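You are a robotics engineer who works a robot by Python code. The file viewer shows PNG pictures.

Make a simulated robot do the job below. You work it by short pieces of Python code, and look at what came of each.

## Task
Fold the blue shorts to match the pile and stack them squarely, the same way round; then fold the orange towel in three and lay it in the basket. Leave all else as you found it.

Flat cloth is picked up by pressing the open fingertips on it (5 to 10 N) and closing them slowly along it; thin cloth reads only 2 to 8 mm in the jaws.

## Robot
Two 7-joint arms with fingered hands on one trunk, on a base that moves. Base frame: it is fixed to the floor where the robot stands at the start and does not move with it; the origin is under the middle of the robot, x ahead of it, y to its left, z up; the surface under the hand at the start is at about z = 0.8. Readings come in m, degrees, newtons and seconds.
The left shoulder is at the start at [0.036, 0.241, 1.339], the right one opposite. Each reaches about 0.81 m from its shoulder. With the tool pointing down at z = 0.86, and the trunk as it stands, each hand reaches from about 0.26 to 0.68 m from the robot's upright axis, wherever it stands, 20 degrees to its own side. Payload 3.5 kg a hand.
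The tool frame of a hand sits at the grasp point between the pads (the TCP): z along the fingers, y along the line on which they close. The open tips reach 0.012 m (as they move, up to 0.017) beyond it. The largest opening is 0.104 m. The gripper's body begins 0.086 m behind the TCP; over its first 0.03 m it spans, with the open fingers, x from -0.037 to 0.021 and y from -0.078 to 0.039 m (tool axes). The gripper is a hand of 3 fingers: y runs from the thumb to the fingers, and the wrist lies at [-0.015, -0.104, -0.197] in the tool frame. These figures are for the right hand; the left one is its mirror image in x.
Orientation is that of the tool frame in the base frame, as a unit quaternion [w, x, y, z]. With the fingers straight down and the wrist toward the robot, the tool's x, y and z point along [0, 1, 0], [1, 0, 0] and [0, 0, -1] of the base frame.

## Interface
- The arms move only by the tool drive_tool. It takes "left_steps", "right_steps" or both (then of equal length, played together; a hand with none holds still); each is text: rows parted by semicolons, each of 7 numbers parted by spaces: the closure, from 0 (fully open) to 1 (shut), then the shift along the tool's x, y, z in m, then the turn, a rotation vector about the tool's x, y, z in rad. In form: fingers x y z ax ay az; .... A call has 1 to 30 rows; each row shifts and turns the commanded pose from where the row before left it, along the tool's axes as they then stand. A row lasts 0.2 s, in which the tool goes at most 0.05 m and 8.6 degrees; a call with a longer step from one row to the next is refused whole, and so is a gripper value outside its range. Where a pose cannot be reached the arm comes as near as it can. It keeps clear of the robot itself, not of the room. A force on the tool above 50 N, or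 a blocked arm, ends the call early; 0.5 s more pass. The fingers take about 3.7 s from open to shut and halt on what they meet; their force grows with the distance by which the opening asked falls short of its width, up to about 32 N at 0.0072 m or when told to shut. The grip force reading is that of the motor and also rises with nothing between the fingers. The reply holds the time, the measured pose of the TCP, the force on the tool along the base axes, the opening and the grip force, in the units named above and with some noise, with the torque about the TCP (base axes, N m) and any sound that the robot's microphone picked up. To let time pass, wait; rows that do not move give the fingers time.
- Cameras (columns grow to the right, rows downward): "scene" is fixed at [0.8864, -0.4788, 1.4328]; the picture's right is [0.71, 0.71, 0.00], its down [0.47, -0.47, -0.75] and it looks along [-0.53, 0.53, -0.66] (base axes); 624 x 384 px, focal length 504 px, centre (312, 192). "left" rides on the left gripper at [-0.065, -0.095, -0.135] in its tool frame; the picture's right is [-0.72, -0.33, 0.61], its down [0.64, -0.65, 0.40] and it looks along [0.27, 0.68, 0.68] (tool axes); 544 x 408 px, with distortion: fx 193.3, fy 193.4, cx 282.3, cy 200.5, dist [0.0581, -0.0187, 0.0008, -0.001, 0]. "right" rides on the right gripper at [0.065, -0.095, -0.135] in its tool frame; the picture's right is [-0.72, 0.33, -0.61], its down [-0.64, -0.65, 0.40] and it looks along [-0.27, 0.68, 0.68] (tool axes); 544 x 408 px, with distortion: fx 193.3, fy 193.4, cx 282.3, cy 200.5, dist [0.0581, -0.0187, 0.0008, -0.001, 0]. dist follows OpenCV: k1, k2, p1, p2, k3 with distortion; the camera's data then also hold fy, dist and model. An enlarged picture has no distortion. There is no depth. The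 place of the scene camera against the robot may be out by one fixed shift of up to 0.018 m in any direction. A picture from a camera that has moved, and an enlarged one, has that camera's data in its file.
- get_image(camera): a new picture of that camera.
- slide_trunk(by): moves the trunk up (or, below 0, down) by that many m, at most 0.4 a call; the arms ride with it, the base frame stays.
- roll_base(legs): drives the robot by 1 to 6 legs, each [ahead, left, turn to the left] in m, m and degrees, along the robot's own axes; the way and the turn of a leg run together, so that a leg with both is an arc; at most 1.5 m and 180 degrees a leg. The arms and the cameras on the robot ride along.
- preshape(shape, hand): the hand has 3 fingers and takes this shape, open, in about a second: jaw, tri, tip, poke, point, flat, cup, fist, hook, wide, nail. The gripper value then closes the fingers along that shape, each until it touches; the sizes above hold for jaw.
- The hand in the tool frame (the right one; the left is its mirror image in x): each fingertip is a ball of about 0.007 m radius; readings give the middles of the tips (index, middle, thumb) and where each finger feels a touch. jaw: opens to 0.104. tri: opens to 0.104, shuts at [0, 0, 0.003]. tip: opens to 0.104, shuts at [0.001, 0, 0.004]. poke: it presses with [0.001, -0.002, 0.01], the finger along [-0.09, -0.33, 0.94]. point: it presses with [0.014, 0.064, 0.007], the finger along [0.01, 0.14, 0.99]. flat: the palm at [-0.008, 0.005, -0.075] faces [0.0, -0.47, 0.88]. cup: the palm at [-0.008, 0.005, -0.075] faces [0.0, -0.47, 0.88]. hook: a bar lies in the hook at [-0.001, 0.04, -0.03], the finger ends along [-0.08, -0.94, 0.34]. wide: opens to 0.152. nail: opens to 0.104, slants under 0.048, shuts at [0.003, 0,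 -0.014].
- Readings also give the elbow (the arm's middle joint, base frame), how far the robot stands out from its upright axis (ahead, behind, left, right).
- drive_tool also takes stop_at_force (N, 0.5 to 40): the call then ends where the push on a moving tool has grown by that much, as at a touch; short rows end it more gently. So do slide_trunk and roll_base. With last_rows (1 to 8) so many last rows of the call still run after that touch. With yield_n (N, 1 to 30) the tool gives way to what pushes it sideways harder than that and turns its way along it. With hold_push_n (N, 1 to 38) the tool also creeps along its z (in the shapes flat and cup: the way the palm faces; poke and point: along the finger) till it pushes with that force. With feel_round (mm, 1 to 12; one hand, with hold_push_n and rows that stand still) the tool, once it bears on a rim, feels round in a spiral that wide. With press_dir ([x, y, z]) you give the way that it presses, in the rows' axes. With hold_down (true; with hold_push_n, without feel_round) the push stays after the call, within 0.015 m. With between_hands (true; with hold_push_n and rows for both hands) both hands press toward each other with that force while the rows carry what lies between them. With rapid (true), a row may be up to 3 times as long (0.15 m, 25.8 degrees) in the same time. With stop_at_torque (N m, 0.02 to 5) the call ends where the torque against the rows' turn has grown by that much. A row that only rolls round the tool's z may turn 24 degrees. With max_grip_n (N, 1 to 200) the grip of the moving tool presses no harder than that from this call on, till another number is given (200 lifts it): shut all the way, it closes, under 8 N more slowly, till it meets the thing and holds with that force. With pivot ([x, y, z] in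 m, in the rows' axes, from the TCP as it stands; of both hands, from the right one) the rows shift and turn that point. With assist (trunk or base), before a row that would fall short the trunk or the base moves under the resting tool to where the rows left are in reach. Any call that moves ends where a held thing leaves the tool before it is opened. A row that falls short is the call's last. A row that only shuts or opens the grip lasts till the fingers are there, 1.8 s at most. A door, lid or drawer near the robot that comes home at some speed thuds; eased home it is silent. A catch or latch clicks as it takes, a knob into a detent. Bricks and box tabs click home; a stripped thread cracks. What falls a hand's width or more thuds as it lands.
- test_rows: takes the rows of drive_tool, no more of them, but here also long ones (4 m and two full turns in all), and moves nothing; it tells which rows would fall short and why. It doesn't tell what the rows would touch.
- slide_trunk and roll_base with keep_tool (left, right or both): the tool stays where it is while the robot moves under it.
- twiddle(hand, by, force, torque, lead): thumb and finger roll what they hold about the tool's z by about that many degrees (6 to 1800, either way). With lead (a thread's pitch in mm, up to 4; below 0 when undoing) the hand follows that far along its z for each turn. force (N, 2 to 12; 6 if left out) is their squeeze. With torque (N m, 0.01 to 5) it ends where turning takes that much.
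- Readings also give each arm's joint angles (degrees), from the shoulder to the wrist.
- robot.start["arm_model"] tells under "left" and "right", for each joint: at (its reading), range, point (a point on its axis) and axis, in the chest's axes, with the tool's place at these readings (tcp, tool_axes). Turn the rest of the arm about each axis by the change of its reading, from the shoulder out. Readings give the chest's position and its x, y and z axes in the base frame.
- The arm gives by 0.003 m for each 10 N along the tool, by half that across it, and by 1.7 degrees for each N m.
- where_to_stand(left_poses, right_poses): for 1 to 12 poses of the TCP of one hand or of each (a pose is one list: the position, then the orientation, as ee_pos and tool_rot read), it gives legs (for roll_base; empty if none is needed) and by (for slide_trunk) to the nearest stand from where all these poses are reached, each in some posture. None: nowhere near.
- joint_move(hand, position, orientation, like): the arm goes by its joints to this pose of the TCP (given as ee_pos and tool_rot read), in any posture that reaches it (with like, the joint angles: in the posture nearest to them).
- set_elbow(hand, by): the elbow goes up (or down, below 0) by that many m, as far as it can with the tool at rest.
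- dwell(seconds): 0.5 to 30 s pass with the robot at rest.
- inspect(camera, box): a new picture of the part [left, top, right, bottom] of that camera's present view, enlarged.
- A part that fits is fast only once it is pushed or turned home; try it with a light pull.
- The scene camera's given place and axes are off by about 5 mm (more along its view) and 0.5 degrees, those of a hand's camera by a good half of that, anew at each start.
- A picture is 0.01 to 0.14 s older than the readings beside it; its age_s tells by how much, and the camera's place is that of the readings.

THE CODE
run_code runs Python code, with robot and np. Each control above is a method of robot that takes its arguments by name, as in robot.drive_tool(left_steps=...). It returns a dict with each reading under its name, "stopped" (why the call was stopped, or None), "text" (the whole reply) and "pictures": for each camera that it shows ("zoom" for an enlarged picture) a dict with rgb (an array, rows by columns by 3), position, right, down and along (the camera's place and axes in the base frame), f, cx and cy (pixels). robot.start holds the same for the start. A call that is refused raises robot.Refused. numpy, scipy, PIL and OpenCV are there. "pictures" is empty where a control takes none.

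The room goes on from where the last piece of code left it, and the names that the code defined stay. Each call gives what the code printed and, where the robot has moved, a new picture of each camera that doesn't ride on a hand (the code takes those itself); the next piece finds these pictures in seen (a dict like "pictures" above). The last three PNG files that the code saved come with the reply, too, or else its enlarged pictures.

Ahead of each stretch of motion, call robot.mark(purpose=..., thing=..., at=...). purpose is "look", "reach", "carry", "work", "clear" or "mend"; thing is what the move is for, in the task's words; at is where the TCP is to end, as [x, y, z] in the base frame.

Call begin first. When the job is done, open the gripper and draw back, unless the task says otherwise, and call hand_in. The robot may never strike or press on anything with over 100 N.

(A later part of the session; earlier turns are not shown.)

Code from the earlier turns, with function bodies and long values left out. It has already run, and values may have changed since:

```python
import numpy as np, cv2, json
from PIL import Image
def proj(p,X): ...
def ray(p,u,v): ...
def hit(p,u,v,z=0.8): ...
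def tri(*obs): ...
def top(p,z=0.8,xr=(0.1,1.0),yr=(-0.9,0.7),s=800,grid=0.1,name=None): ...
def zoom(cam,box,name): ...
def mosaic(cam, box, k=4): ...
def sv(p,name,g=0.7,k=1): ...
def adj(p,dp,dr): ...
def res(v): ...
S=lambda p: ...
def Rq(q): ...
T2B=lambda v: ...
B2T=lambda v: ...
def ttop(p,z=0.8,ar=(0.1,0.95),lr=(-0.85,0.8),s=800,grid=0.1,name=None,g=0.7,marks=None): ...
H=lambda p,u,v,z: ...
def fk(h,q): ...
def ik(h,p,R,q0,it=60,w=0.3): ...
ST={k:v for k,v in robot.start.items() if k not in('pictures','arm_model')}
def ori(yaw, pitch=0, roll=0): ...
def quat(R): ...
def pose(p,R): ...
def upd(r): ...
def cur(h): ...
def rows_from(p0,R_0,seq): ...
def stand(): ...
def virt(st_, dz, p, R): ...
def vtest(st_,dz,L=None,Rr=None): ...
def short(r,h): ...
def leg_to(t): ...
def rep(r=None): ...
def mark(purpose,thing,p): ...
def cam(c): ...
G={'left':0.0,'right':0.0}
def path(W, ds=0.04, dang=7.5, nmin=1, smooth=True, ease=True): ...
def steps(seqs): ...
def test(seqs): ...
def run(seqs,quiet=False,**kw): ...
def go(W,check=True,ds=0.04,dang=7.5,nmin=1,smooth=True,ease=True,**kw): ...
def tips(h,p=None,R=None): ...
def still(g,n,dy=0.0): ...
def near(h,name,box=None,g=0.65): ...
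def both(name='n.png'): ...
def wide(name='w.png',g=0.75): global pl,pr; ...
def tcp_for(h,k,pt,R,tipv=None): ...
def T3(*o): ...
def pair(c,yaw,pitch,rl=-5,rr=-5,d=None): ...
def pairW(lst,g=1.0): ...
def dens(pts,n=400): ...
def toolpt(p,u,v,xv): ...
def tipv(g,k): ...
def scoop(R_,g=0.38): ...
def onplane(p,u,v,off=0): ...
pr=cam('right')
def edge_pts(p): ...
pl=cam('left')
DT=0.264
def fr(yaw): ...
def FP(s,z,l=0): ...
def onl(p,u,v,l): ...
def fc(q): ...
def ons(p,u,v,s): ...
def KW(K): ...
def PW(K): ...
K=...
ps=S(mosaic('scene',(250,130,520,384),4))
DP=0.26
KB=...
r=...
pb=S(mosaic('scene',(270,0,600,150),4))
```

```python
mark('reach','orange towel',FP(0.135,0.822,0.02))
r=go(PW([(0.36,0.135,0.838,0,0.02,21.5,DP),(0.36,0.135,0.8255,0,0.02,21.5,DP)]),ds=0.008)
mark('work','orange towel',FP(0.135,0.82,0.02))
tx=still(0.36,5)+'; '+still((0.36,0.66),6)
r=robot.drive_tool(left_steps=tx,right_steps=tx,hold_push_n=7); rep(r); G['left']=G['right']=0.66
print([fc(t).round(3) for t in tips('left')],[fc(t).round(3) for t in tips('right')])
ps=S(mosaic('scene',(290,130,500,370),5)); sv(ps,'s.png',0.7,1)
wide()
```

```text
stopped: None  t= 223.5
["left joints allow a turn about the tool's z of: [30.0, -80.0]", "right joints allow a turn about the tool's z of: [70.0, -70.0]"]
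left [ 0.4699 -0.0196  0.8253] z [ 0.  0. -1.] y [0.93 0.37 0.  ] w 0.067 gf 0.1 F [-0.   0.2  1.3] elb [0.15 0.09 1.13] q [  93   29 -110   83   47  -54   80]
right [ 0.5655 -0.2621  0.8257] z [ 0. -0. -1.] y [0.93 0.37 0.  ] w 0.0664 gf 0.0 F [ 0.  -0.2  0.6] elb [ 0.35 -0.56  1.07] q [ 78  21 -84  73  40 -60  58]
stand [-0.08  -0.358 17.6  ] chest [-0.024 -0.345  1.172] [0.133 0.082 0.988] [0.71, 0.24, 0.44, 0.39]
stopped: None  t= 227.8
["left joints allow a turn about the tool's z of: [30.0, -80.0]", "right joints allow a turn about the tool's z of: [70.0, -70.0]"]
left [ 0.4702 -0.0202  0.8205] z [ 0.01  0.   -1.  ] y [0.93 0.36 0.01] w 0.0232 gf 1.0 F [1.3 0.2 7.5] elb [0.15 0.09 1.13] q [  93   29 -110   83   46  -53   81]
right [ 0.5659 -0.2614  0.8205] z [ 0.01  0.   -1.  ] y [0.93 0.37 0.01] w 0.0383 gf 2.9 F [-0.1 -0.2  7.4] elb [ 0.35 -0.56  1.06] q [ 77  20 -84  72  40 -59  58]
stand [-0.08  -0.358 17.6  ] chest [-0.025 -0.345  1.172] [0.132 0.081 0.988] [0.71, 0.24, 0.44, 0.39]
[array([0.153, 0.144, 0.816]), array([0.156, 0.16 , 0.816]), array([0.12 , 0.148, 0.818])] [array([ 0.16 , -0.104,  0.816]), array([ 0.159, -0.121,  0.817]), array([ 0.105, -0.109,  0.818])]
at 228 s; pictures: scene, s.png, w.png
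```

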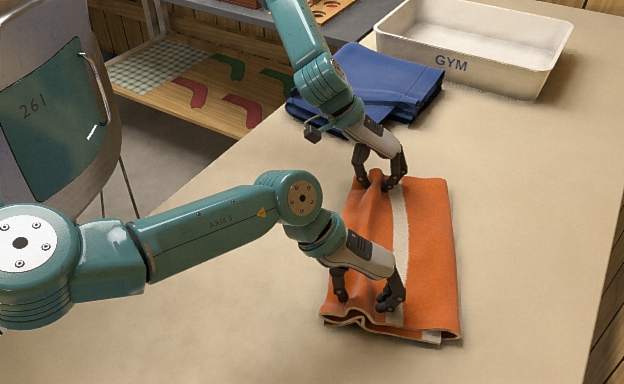

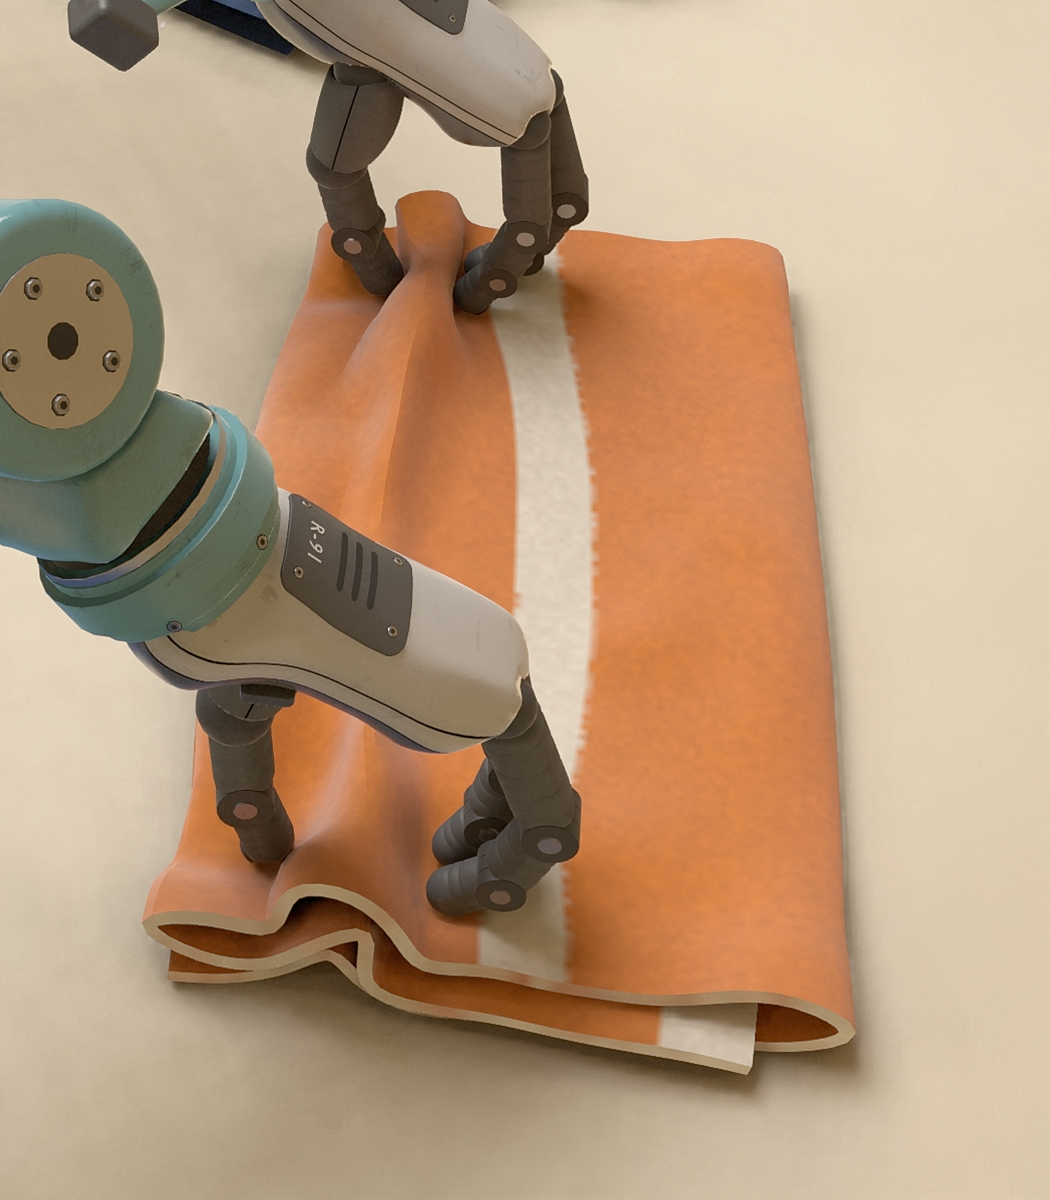

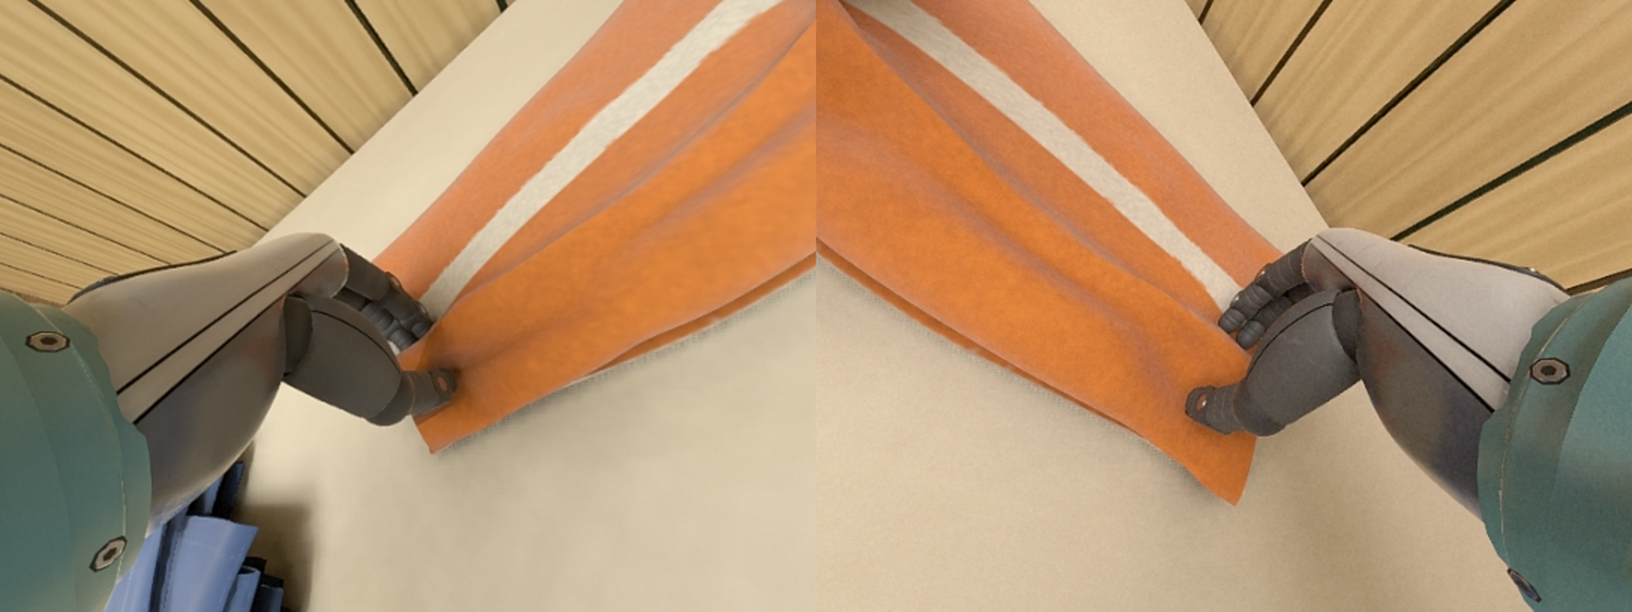

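```python
tx=still((0.66,1.0),6)+'; '+still(1.0,1)
r=robot.drive_tool(left_steps=tx,right_steps=tx,hold_push_n=7); rep(r); G['left']=G['right']=1.0
print([fc(t).round(3) for t in tips('left')],[fc(t).round(3) for t in tips('right')])
ps=S(mosaic('scene',(290,130,500,370),5)); sv(ps,'s.png',0.7,1)
wide()
```

```text
stopped: None  t= 230.9
["left joints allow a turn about the tool's z of: [30.0, -80.0]", "right joints allow a turn about the tool's z of: [70.0, -70.0]"]
left [ 0.4706 -0.0215  0.8204] z [ 0.01  0.   -1.  ] y [0.93 0.36 0.01] w 0.01 gf 31.7 F [ 1.  -1.5  7.5] elb [0.15 0.09 1.13] q [  92   29 -110   83   46  -53   81]
right [ 0.5664 -0.2618  0.8194] z [ 0.01  0.   -1.  ] y [0.93 0.37 0.01] w 0.0116 gf 32.2 F [ 1.3 -0.9  6.8] elb [ 0.35 -0.56  1.06] q [ 77  20 -84  72  40 -59  58]
stand [-0.08  -0.358 17.6  ] chest [-0.025 -0.345  1.172] [0.132 0.081 0.988] [0.7, 0.24, 0.44, 0.39]
[array([0.148, 0.144, 0.817]), array([0.146, 0.16 , 0.817]), array([0.127, 0.148, 0.818])] [array([ 0.147, -0.104,  0.817]), array([ 0.147, -0.121,  0.817]), array([ 0.125, -0.11 ,  0.818])]
at 231 s; pictures: scene, s.png, w.png
```

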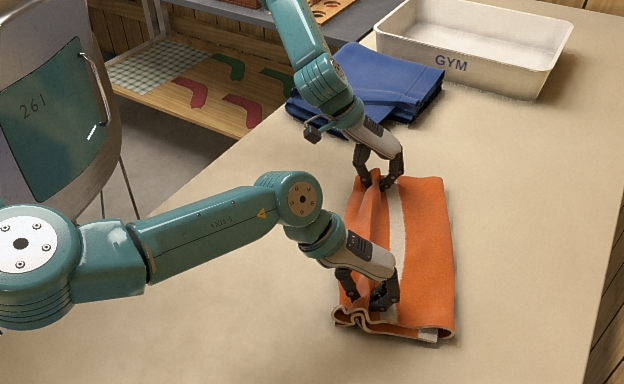

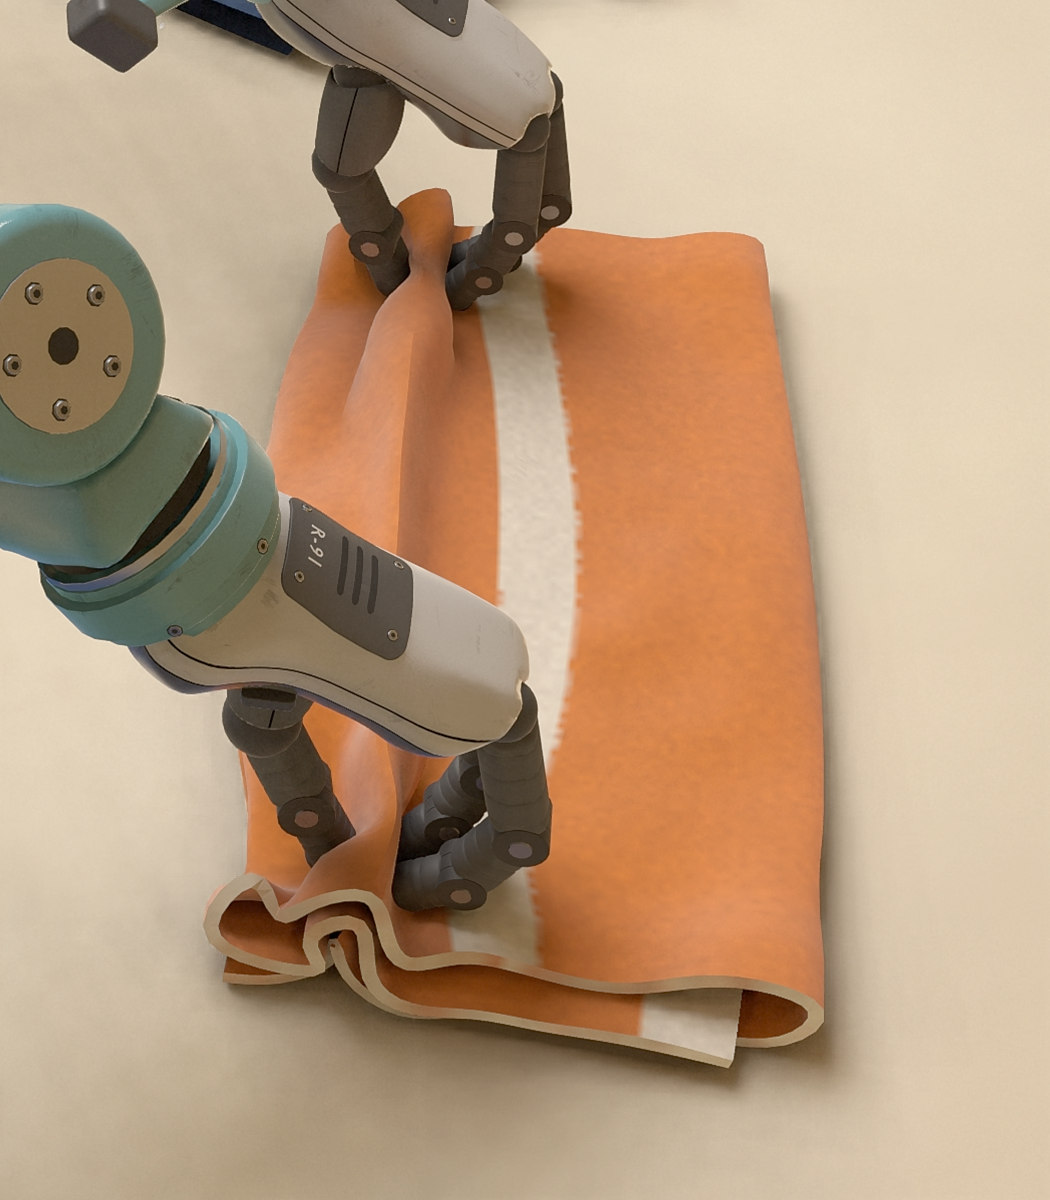

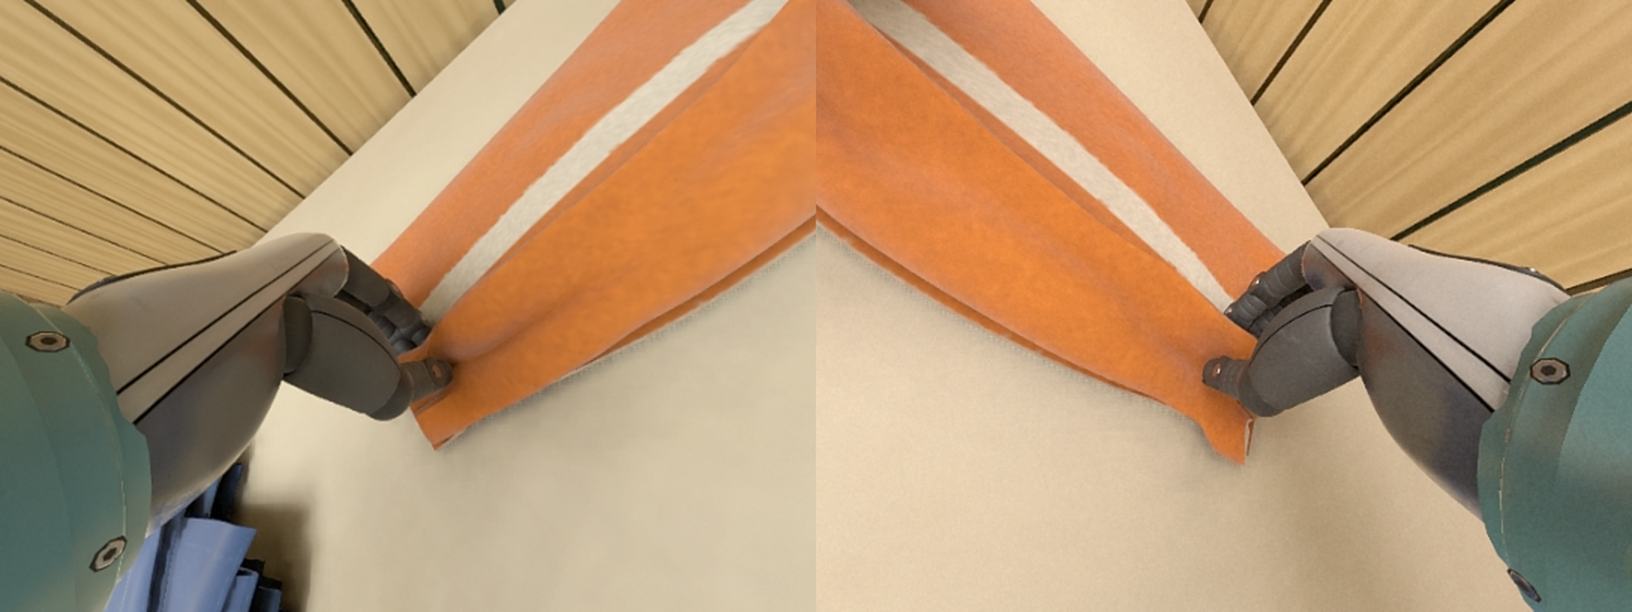

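```python
mark('carry','orange towel',FP(0.15,0.87,0.02))
r=go(PW([(1,0.137,0.835,0,0.02,21.5,DP),(1,0.15,0.87,5,0.02,21.5,DP+0.002)]),ds=0.009)
ps=S(mosaic('scene',(290,110,500,350),5)); sv(ps,'s.png',0.7,1)
wide()
```

```text
stopped: None  t= 232.8
["left joints allow a turn about the tool's z of: [30.0, -90.0]", "right joints allow a turn about the tool's z of: [70.0, -80.0]"]
left [ 0.4828 -0.0119  0.866 ] z [ 0.07  0.04 -1.  ] y [0.92 0.37 0.08] w 0.0062 gf 32.2 F [ 0.8 -0.8 -0.1] elb [0.14 0.1  1.15] q [  96   31 -108   86   45  -57   81]
right [ 0.5788 -0.2576  0.8662] z [ 0.07  0.03 -1.  ] y [0.93 0.36 0.08] w 0.0092 gf 31.9 F [ 0.1  0.8 -0.9] elb [ 0.36 -0.57  1.08] q [ 80  22 -81  76  38 -62  59]
stand [-0.08  -0.358 17.6  ] chest [-0.024 -0.345  1.172] [0.133 0.082 0.988] [0.71, 0.24, 0.44, 0.4]
at 233 s; pictures: scene, s.png, w.png
```

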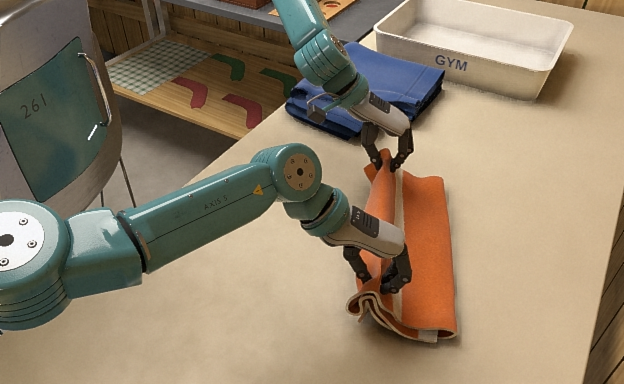

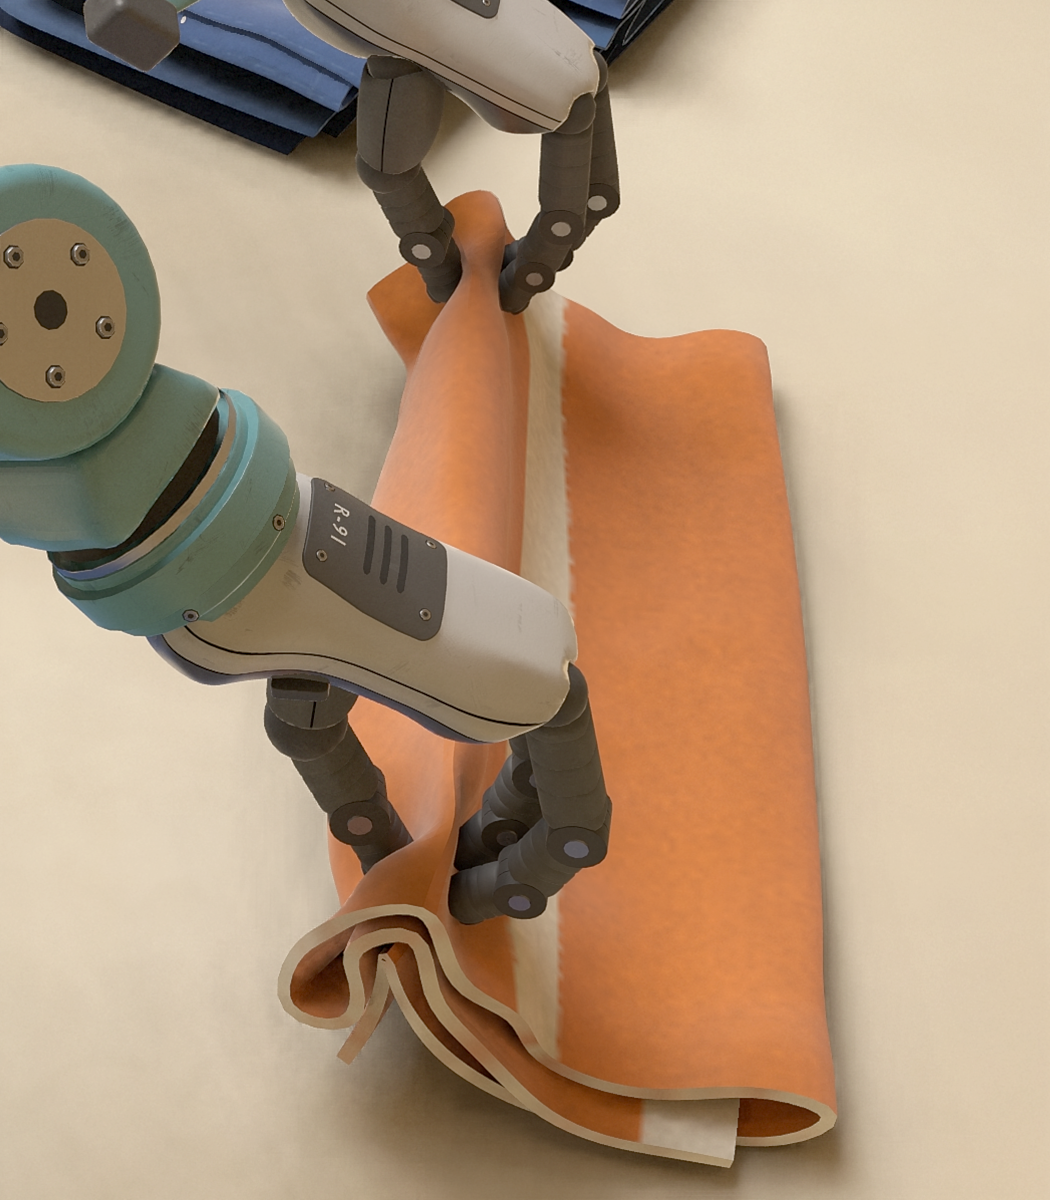

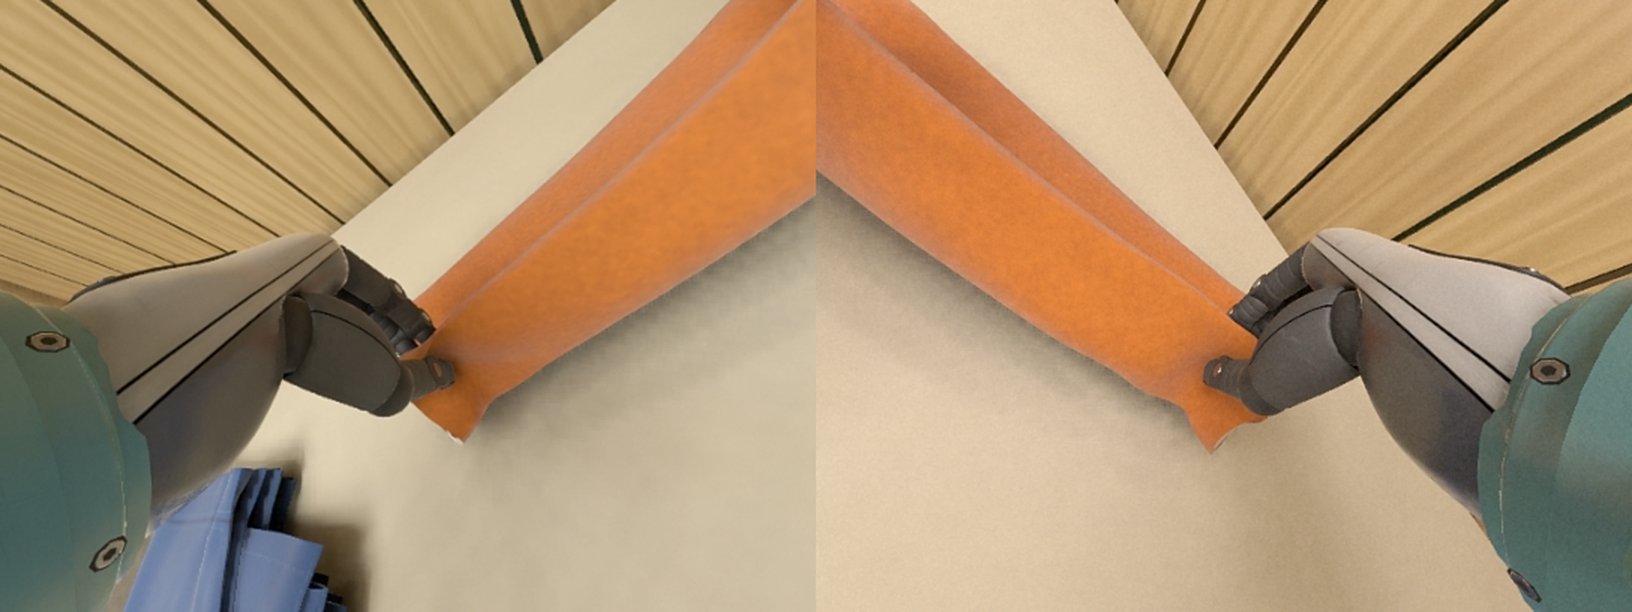

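```python
SB=np.array([-0.045,0.215,52.0])
def rel_to(stA,stB,c,yaw):
    th=np.radians(stB[2]-stA[2]); Rz=np.array([[np.cos(th),-np.sin(th)],[np.sin(th),np.cos(th)]])
    return np.r_[stB[:2]+Rz@(np.array(c[:2])-stA[:2]),c[2]], yaw+stB[2]-stA[2]
cB,yB=rel_to(SB,stand(),(0.445,0.65,1.08),90); print(cB,yB)
W=pairW([(FP(0.185,0.93,0.02),21.5,12,0,0,DP+0.002),(FP(0.19,0.985,0.01),27,17,0,0,DP+0.002),((0.572,-0.19,1.05),41,22,0,0,DP+0.002),(cB,yB,25,0,0,DP+0.002)])
mark('carry','orange towel',cB)
r=go(W,ds=0.018,dang=3.2)
ps=S(mosaic('scene',(200,0,600,384),3)); sv(ps,'s.png',0.7,1)
wide()
```

```text
[ 0.5701931  -0.27636858  1.08      ] 55.599999999999994
stopped: None  t= 237.6
["left joints allow a turn about the tool's z of: [180.0, -30.0]", "right joints allow a turn about the tool's z of: [130.0, -30.0]"]
left [ 0.4616 -0.202   1.0798] z [ 0.24  0.35 -0.91] y [0.51 0.75 0.42] w 0.0041 gf 32.2 F [-0.4 -1.5  1.1] elb [ 0.22 -0.09  1.24] q [ 114   -9  -99   79   53 -114  114]
right [ 0.6776 -0.3502  1.0801] z [ 0.25  0.35 -0.9 ] y [0.51 0.75 0.43] w 0.0062 gf 31.7 F [ 0.6  0.2 -0.6] elb [ 0.36 -0.65  1.15] q [ 92  38 -65  62  96 -46 -24]
stand [-0.08  -0.358 17.6  ] chest [-0.024 -0.344  1.172] [0.133 0.082 0.988] [0.76, 0.24, 0.3, 0.48]
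at 239 s; pictures: scene, s.png, w.png
```

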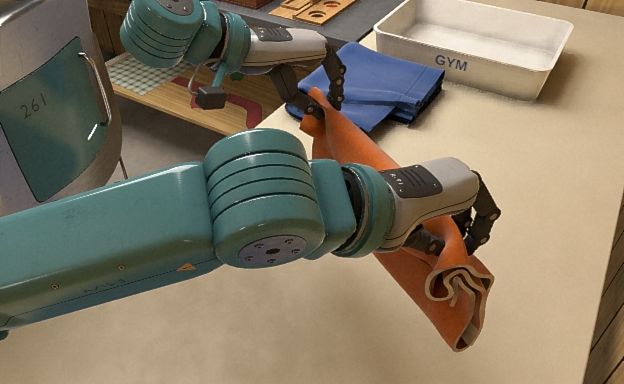

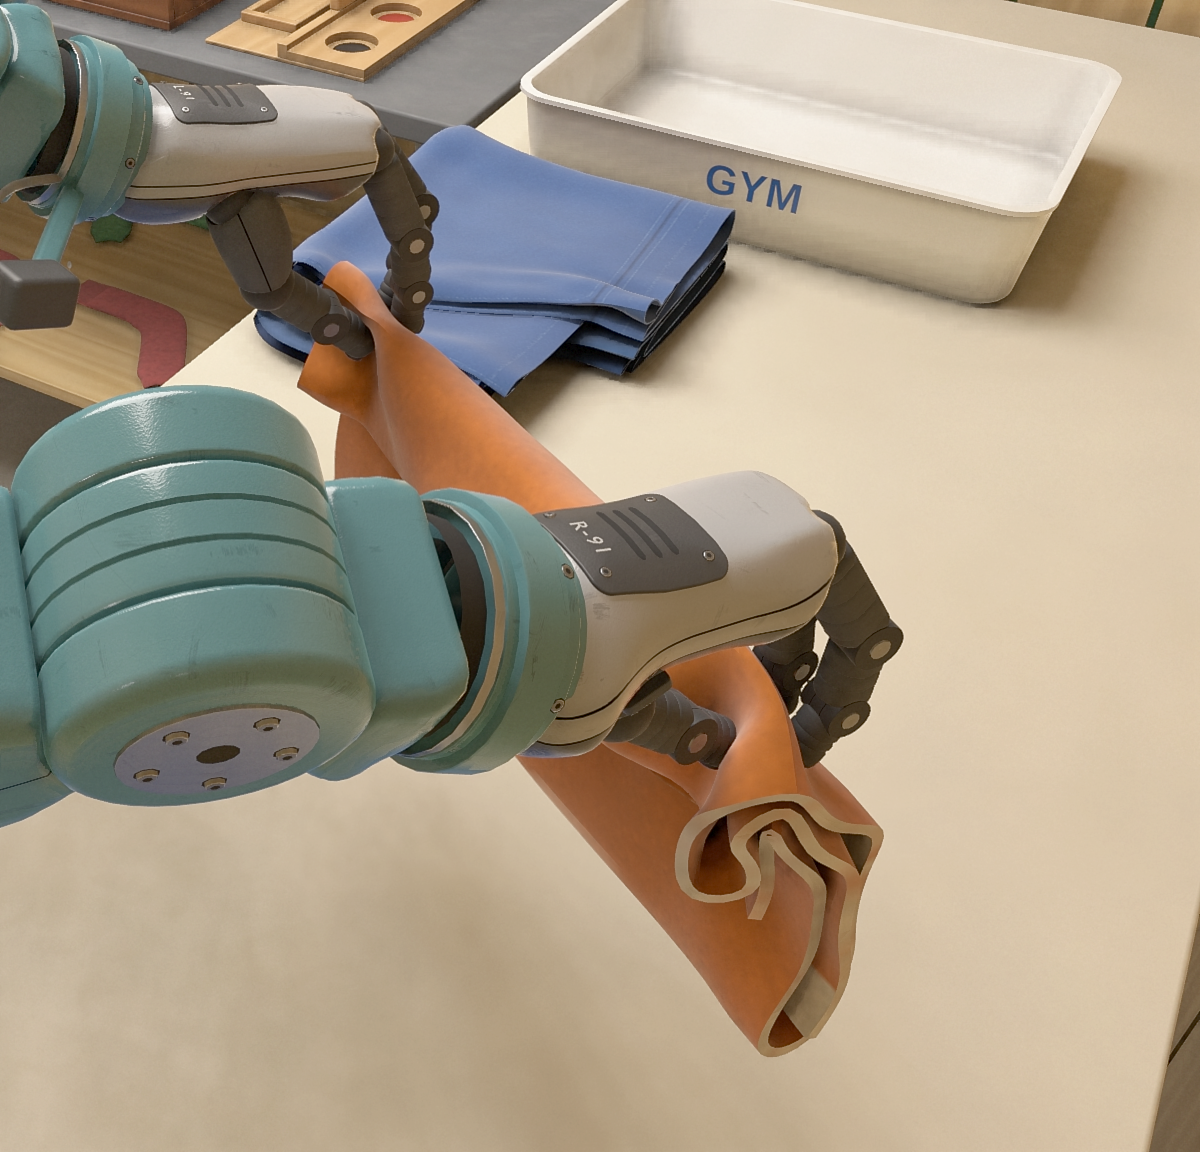

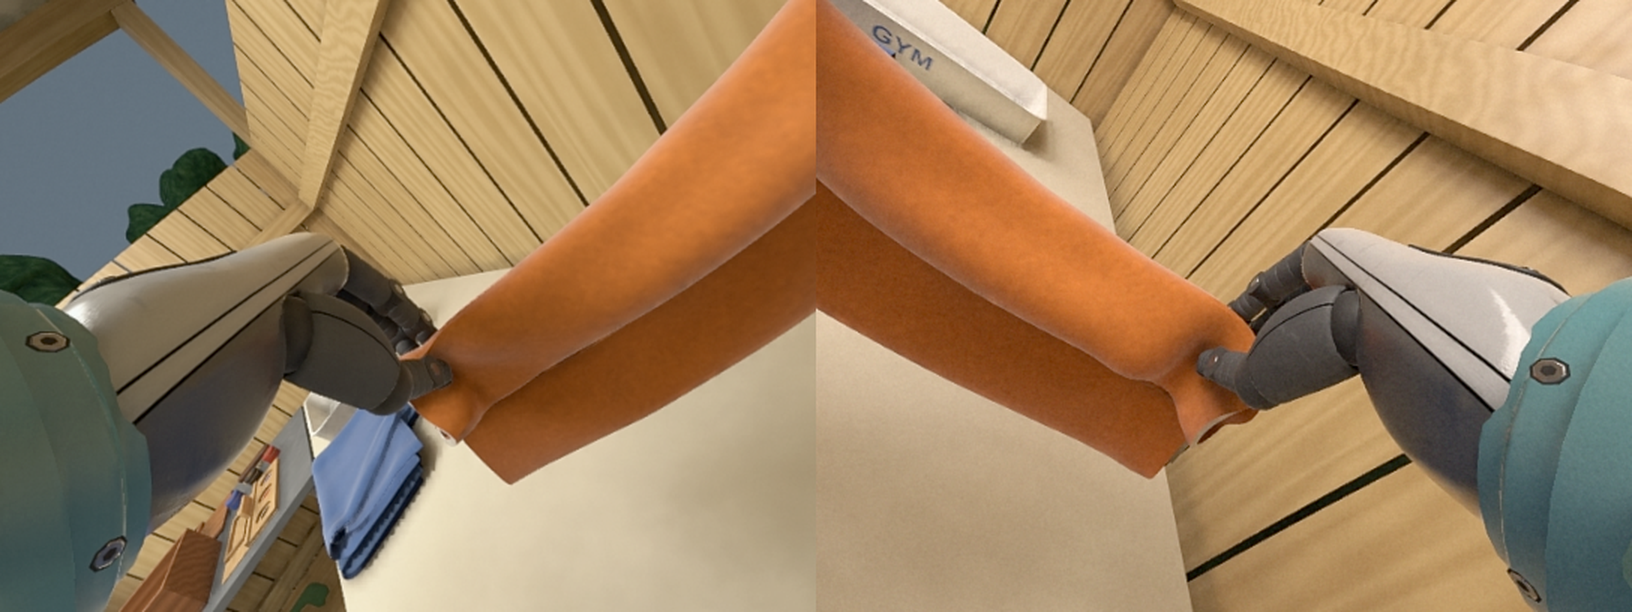

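```python
def leg_between(s0,t):
    th=np.radians(t[2]-s0[2]); d=np.array([t[0]-s0[0],t[1]-s0[1]])
    c,s_=np.cos(np.radians(s0[2])+th/2),np.sin(np.radians(s0[2])+th/2)
    v=np.array([c*d[0]+s_*d[1],-s_*d[0]+c*d[1]])/np.sinc(th/2/np.pi)
    return [float(v[0]),float(v[1]),float(np.degrees(th))]
s0=stand(); leg=leg_between(s0,SB)
# one arc: how near does it come to the table?
us=np.linspace(0,1,200); hd=np.radians(s0[2]+leg[2]*us)
aa=s0[0]+np.cumsum(leg[0]*np.cos(hd)-leg[1]*np.sin(hd))/200
print(leg, aa.max())
mid=np.array([-0.062,-0.07,35.0])
legs=[leg] if aa.max()<-0.03 else [leg_between(s0,mid),leg_between(mid,SB)]
print(legs)
mark('carry','orange towel',(0.445,0.65,1.08))
r=robot.roll_base(legs=legs); rep(r)
ps=S(mosaic('scene',(250,0,600,200),4)); sv(ps,'s.png',0.8,1)
wide()
```

```text
[0.3612428515539063, 0.4577719742286177, 34.4] -0.017075912807278257
[[0.14431997547349995, 0.2515701646748332, 17.4], [0.2092792315172247, 0.19574689771053883, 17.0]]
stopped: None  t= 242.5
left [0.3132 0.6536 1.0794] z [ 0.    0.42 -0.91] y [-0.    0.91  0.42] w 0.0038 gf 31.9 F [ 1.5 -0.6  0.6] elb [0.05 0.6  1.24] q [ 114   -8  -99   79   53 -114  114]
right [0.5751 0.6556 1.0798] z [-0.    0.43 -0.9 ] y [-0.01  0.9   0.43] w 0.0027 gf 32.5 F [ 0.5  0.3 -1. ] elb [0.48 0.23 1.15] q [ 91  38 -64  61  97 -46 -25]
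stand [-3.80e-02  2.15e-01  5.24e+01] chest [-0.004  0.259  1.172] [0.062 0.143 0.988] [0.76, 0.24, 0.3, 0.48]
at 245 s; pictures: scene, s.png, w.png
```

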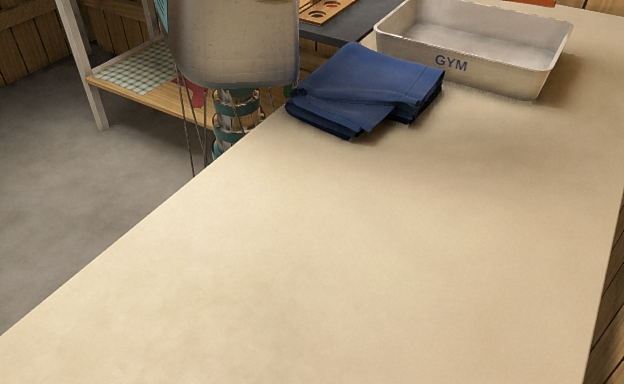

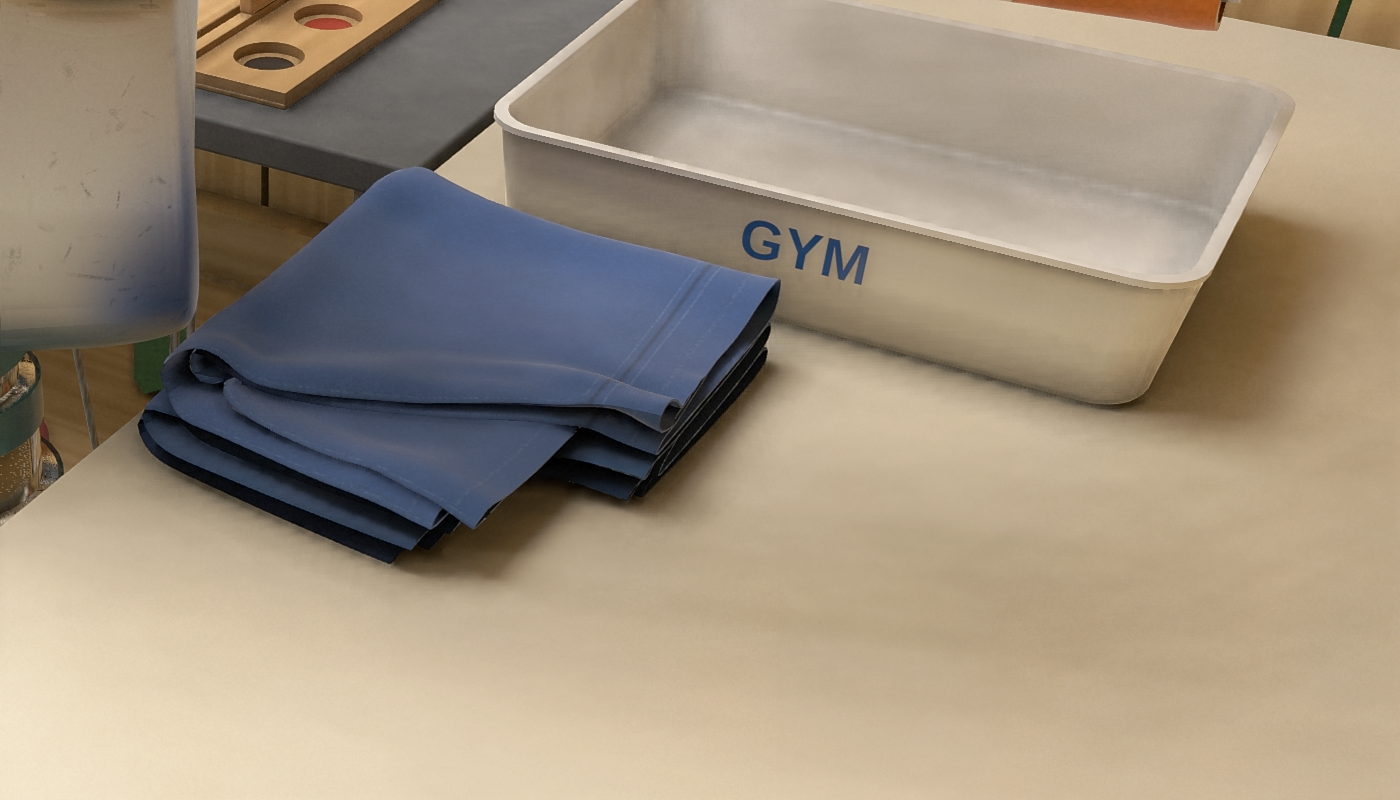

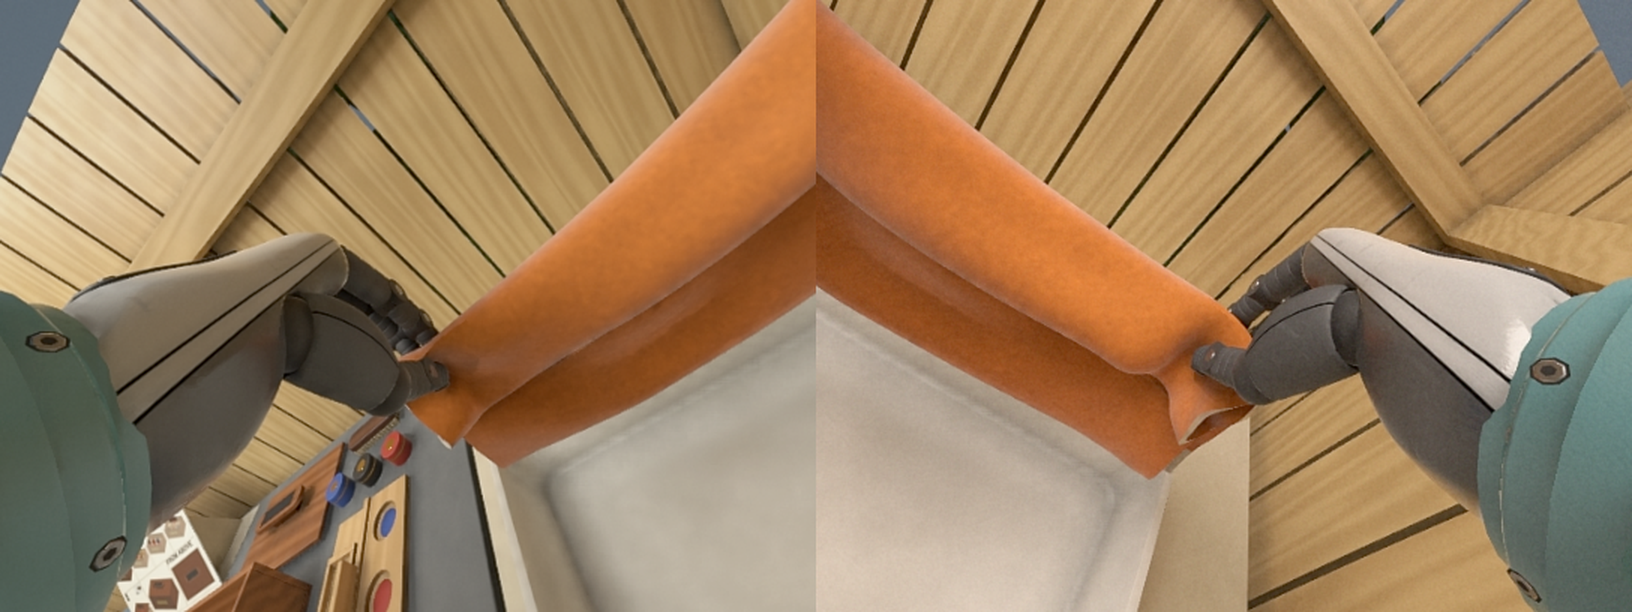

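```python
fl=[(0.25,0.465),(0.64,0.465),(0.64,0.74),(0.25,0.74)]; rim=[(0.225,0.44),(0.665,0.44),(0.665,0.765),(0.225,0.765)]
ims=[]
for z,poly in ((0.805,fl),(0.89,rim)):
    row=[ttop(p,z,ar=(0.15,0.75),lr=(0.35,0.85),s=900,grid=0.05,marks=[poly]) for p in (pl,pr,ps)]
    ims.append(np.hstack(row))
Image.fromarray(np.vstack(ims)).save('t.png')
def ona(p,u,v,a0):
    a=H(p,u,v,0.8); b=H(p,u,v,1.0); t=(a0-a[0])/(b[0]-a[0]); return a+t*(b-a)
for a0 in (0.60,0.61,0.62): print('F2 right',ona(pr,(1150-816)/1.5,477/1.5,a0).round(3),ona(ps,1217,29,a0).round(3),'F1 right',ona(pr,(1185-816)/1.5,442/1.5,a0).round(3))
for a0 in (0.27,0.28): print('F2 left',ona(pl,503/1.5,467/1.5,a0).round(3),'F1 left',ona(pl,452/1.5,445/1.5,a0).round(3))
print(T3((pr,(1150-816)/1.5,477/1.5),(ps,1217,29)))
z=robot.inspect(camera='left',box=[250,210,380,325])['pictures']['zoom']; a=(255*(z['rgb']/255.)**0.6).astype(np.uint8)
z=robot.inspect(camera='right',box=[180,210,310,325])['pictures']['zoom']; b=(255*(z['rgb']/255.)**0.6).astype(np.uint8)
Image.fromarray(np.hstack([a,b])).resize((1600,int(1600*a.shape[0]/(2*a.shape[1]))),Image.LANCZOS).save('z.png')
print(ST['left_fingertips'],ST['right_fingertips'])
```

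```text
F2 right [0.6   0.645 0.974] [0.6   0.784 0.911] F1 right [0.6   0.653 1.009]
F2 right [0.61  0.661 0.952] [0.61  0.675 0.949] F1 right [0.61  0.669 0.991]
F2 right [0.62  0.677 0.931] [0.62  0.567 0.987] F1 right [0.62  0.686 0.974]
F2 left [0.27  0.675 0.945] F1 left [0.27  0.657 1.013]
F2 left [0.28  0.659 0.965] F1 left [0.28  0.644 1.027]
[0.6105 0.6608 0.9532] [array([ 0.9, -0.1]), array([-1.8,  0.8])]
[0.61052433 0.66082911 0.95324679]
[[-0.0055, 0.0097, 0.004], [0.0114, 0.0127, 0.0056], [0.0021, -0.0096, 0.0023]] [[0.0062, 0.0135, 0.0055], [-0.0117, 0.0071, 0.0027], [0.0087, -0.0081, 0.0021]]
at 245 s; pictures: t.png, z.png
```

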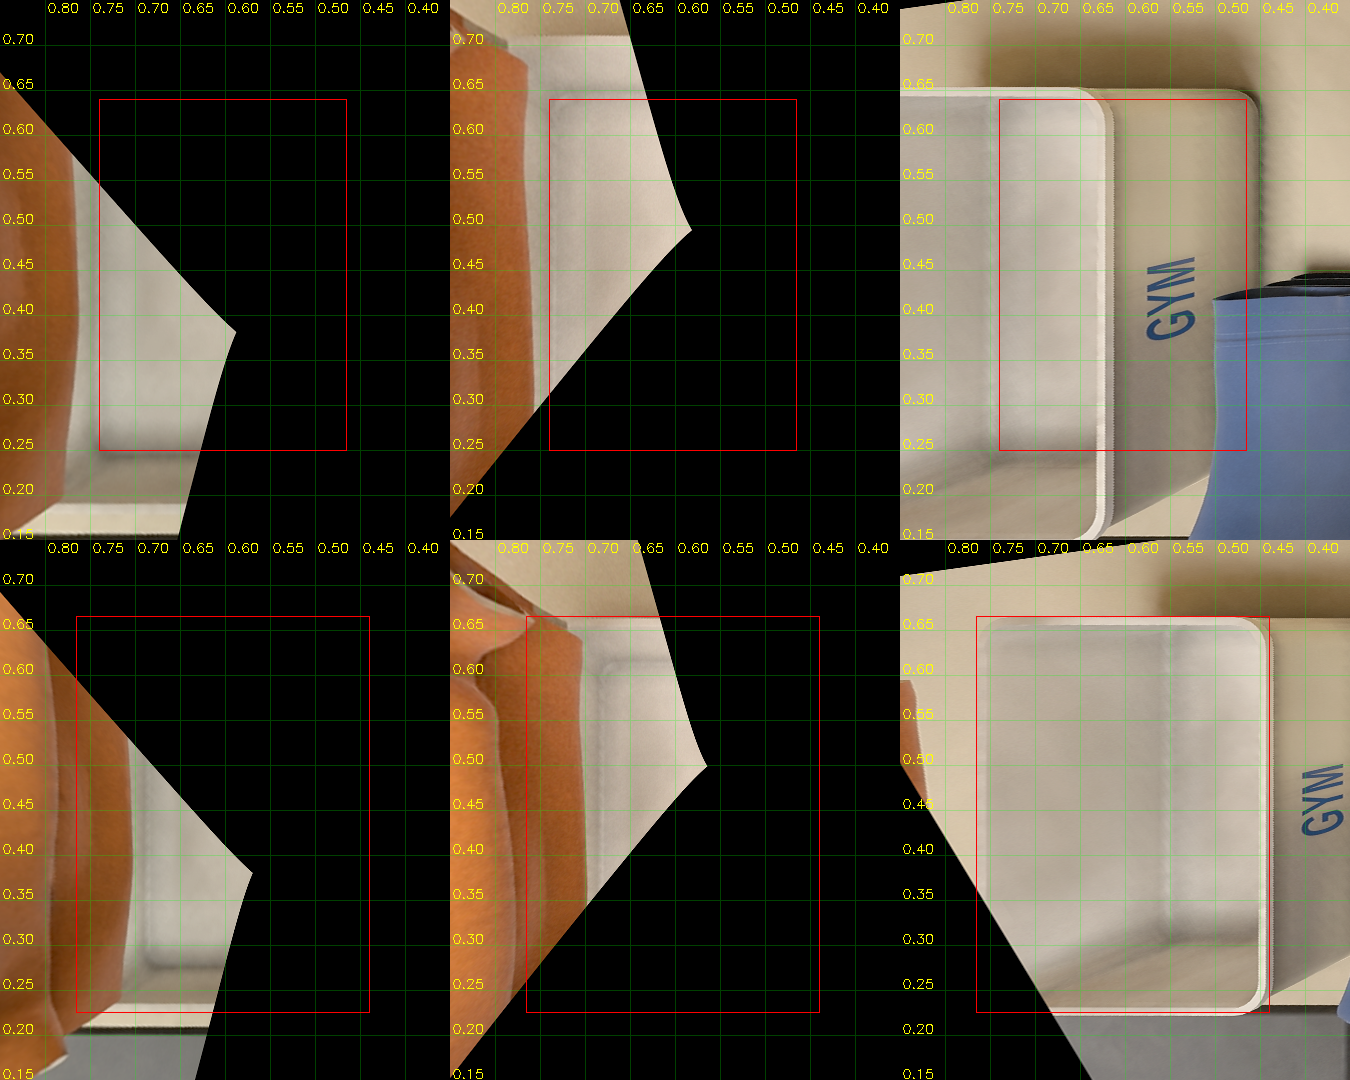

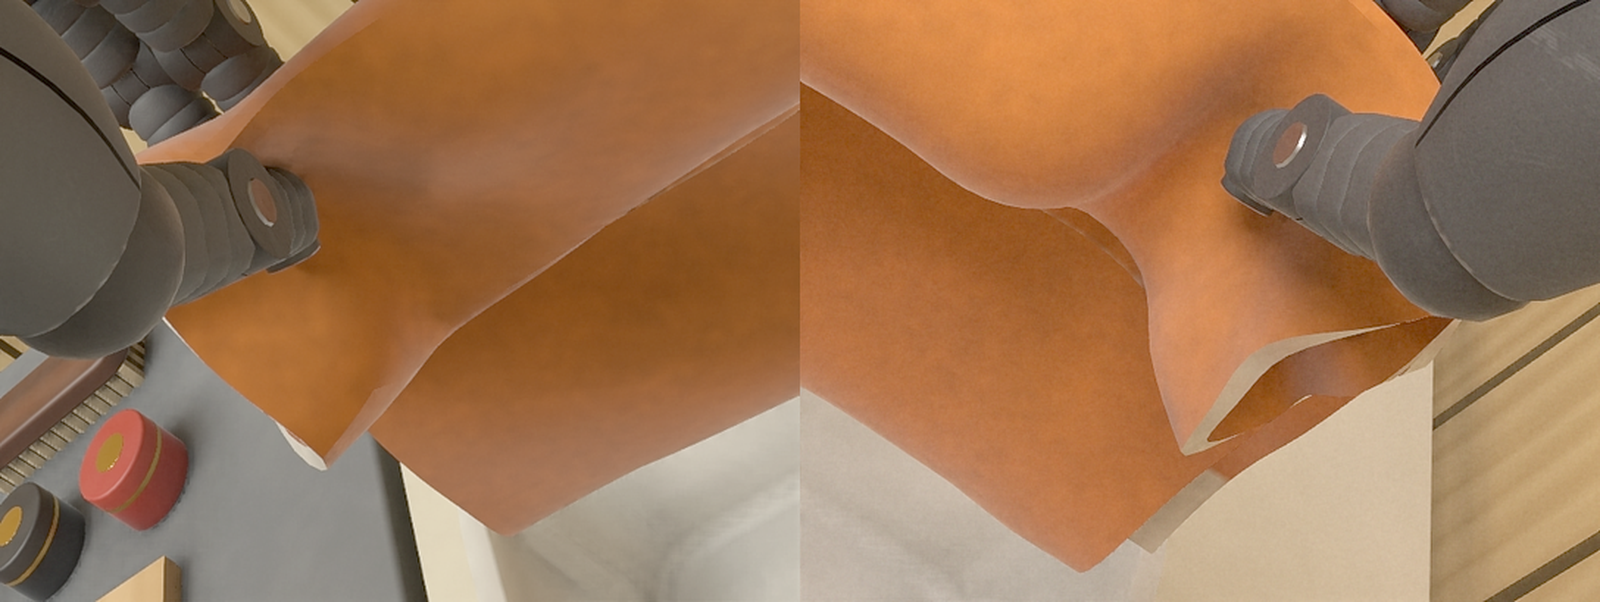

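```python
def BW(K,ac=0.44,d=DP+0.002,g=1.0):
    W={'left':[],'right':[]}
    for k in K:
        l,z,ptL,ptR,rr=k[:5]; gg=k[5] if len(k)>5 else g
        W['left'].append((gg,np.array([ac-d/2,l,z]),ori(90,ptL,0))); W['right'].append((gg,np.array([ac+d/2,l,z]),ori(90,ptR,rr)))
    return W
print(ori(90,0,-10)[:,2])
for pr_,rr in ((-20,0),(-15,0),(-10,0),(-20,-10),(-16,-8),(-20,-14)):
    K=[(0.69,0.99,33,33,0),(0.693,0.942,35,35,0),(0.655,0.923,30,30,0),(0.62,0.90,12,12,rr/2),(0.59,0.876,-18,pr_+3,rr),(0.593,0.852,-22,pr_,rr),(0.575,0.835,-10,pr_/2,rr/2),(0.564,0.824,0,0,0)]
    W=BW(K); t=test({h:W[h] for h in W}); print(pr_,rr,t[:230].replace('\n',' | '))
```

```text
[ 1.73648178e-01 -3.85576410e-17 -9.84807753e-01]
-20 0 right hand would fall short: row 6 (row 6: the arm is stretched; short by 0.011 m and 1.0 degrees; another posture of the arm reaches the last pose; with assist the robot looks for a place from which the rows are in reach)
-15 0 every row is in reach
-10 0 every row is in reach
-20 -10 every row is in reach
-16 -8 every row is in reach
-20 -14 every row is in reach
at 245 s; pictures: scene
```

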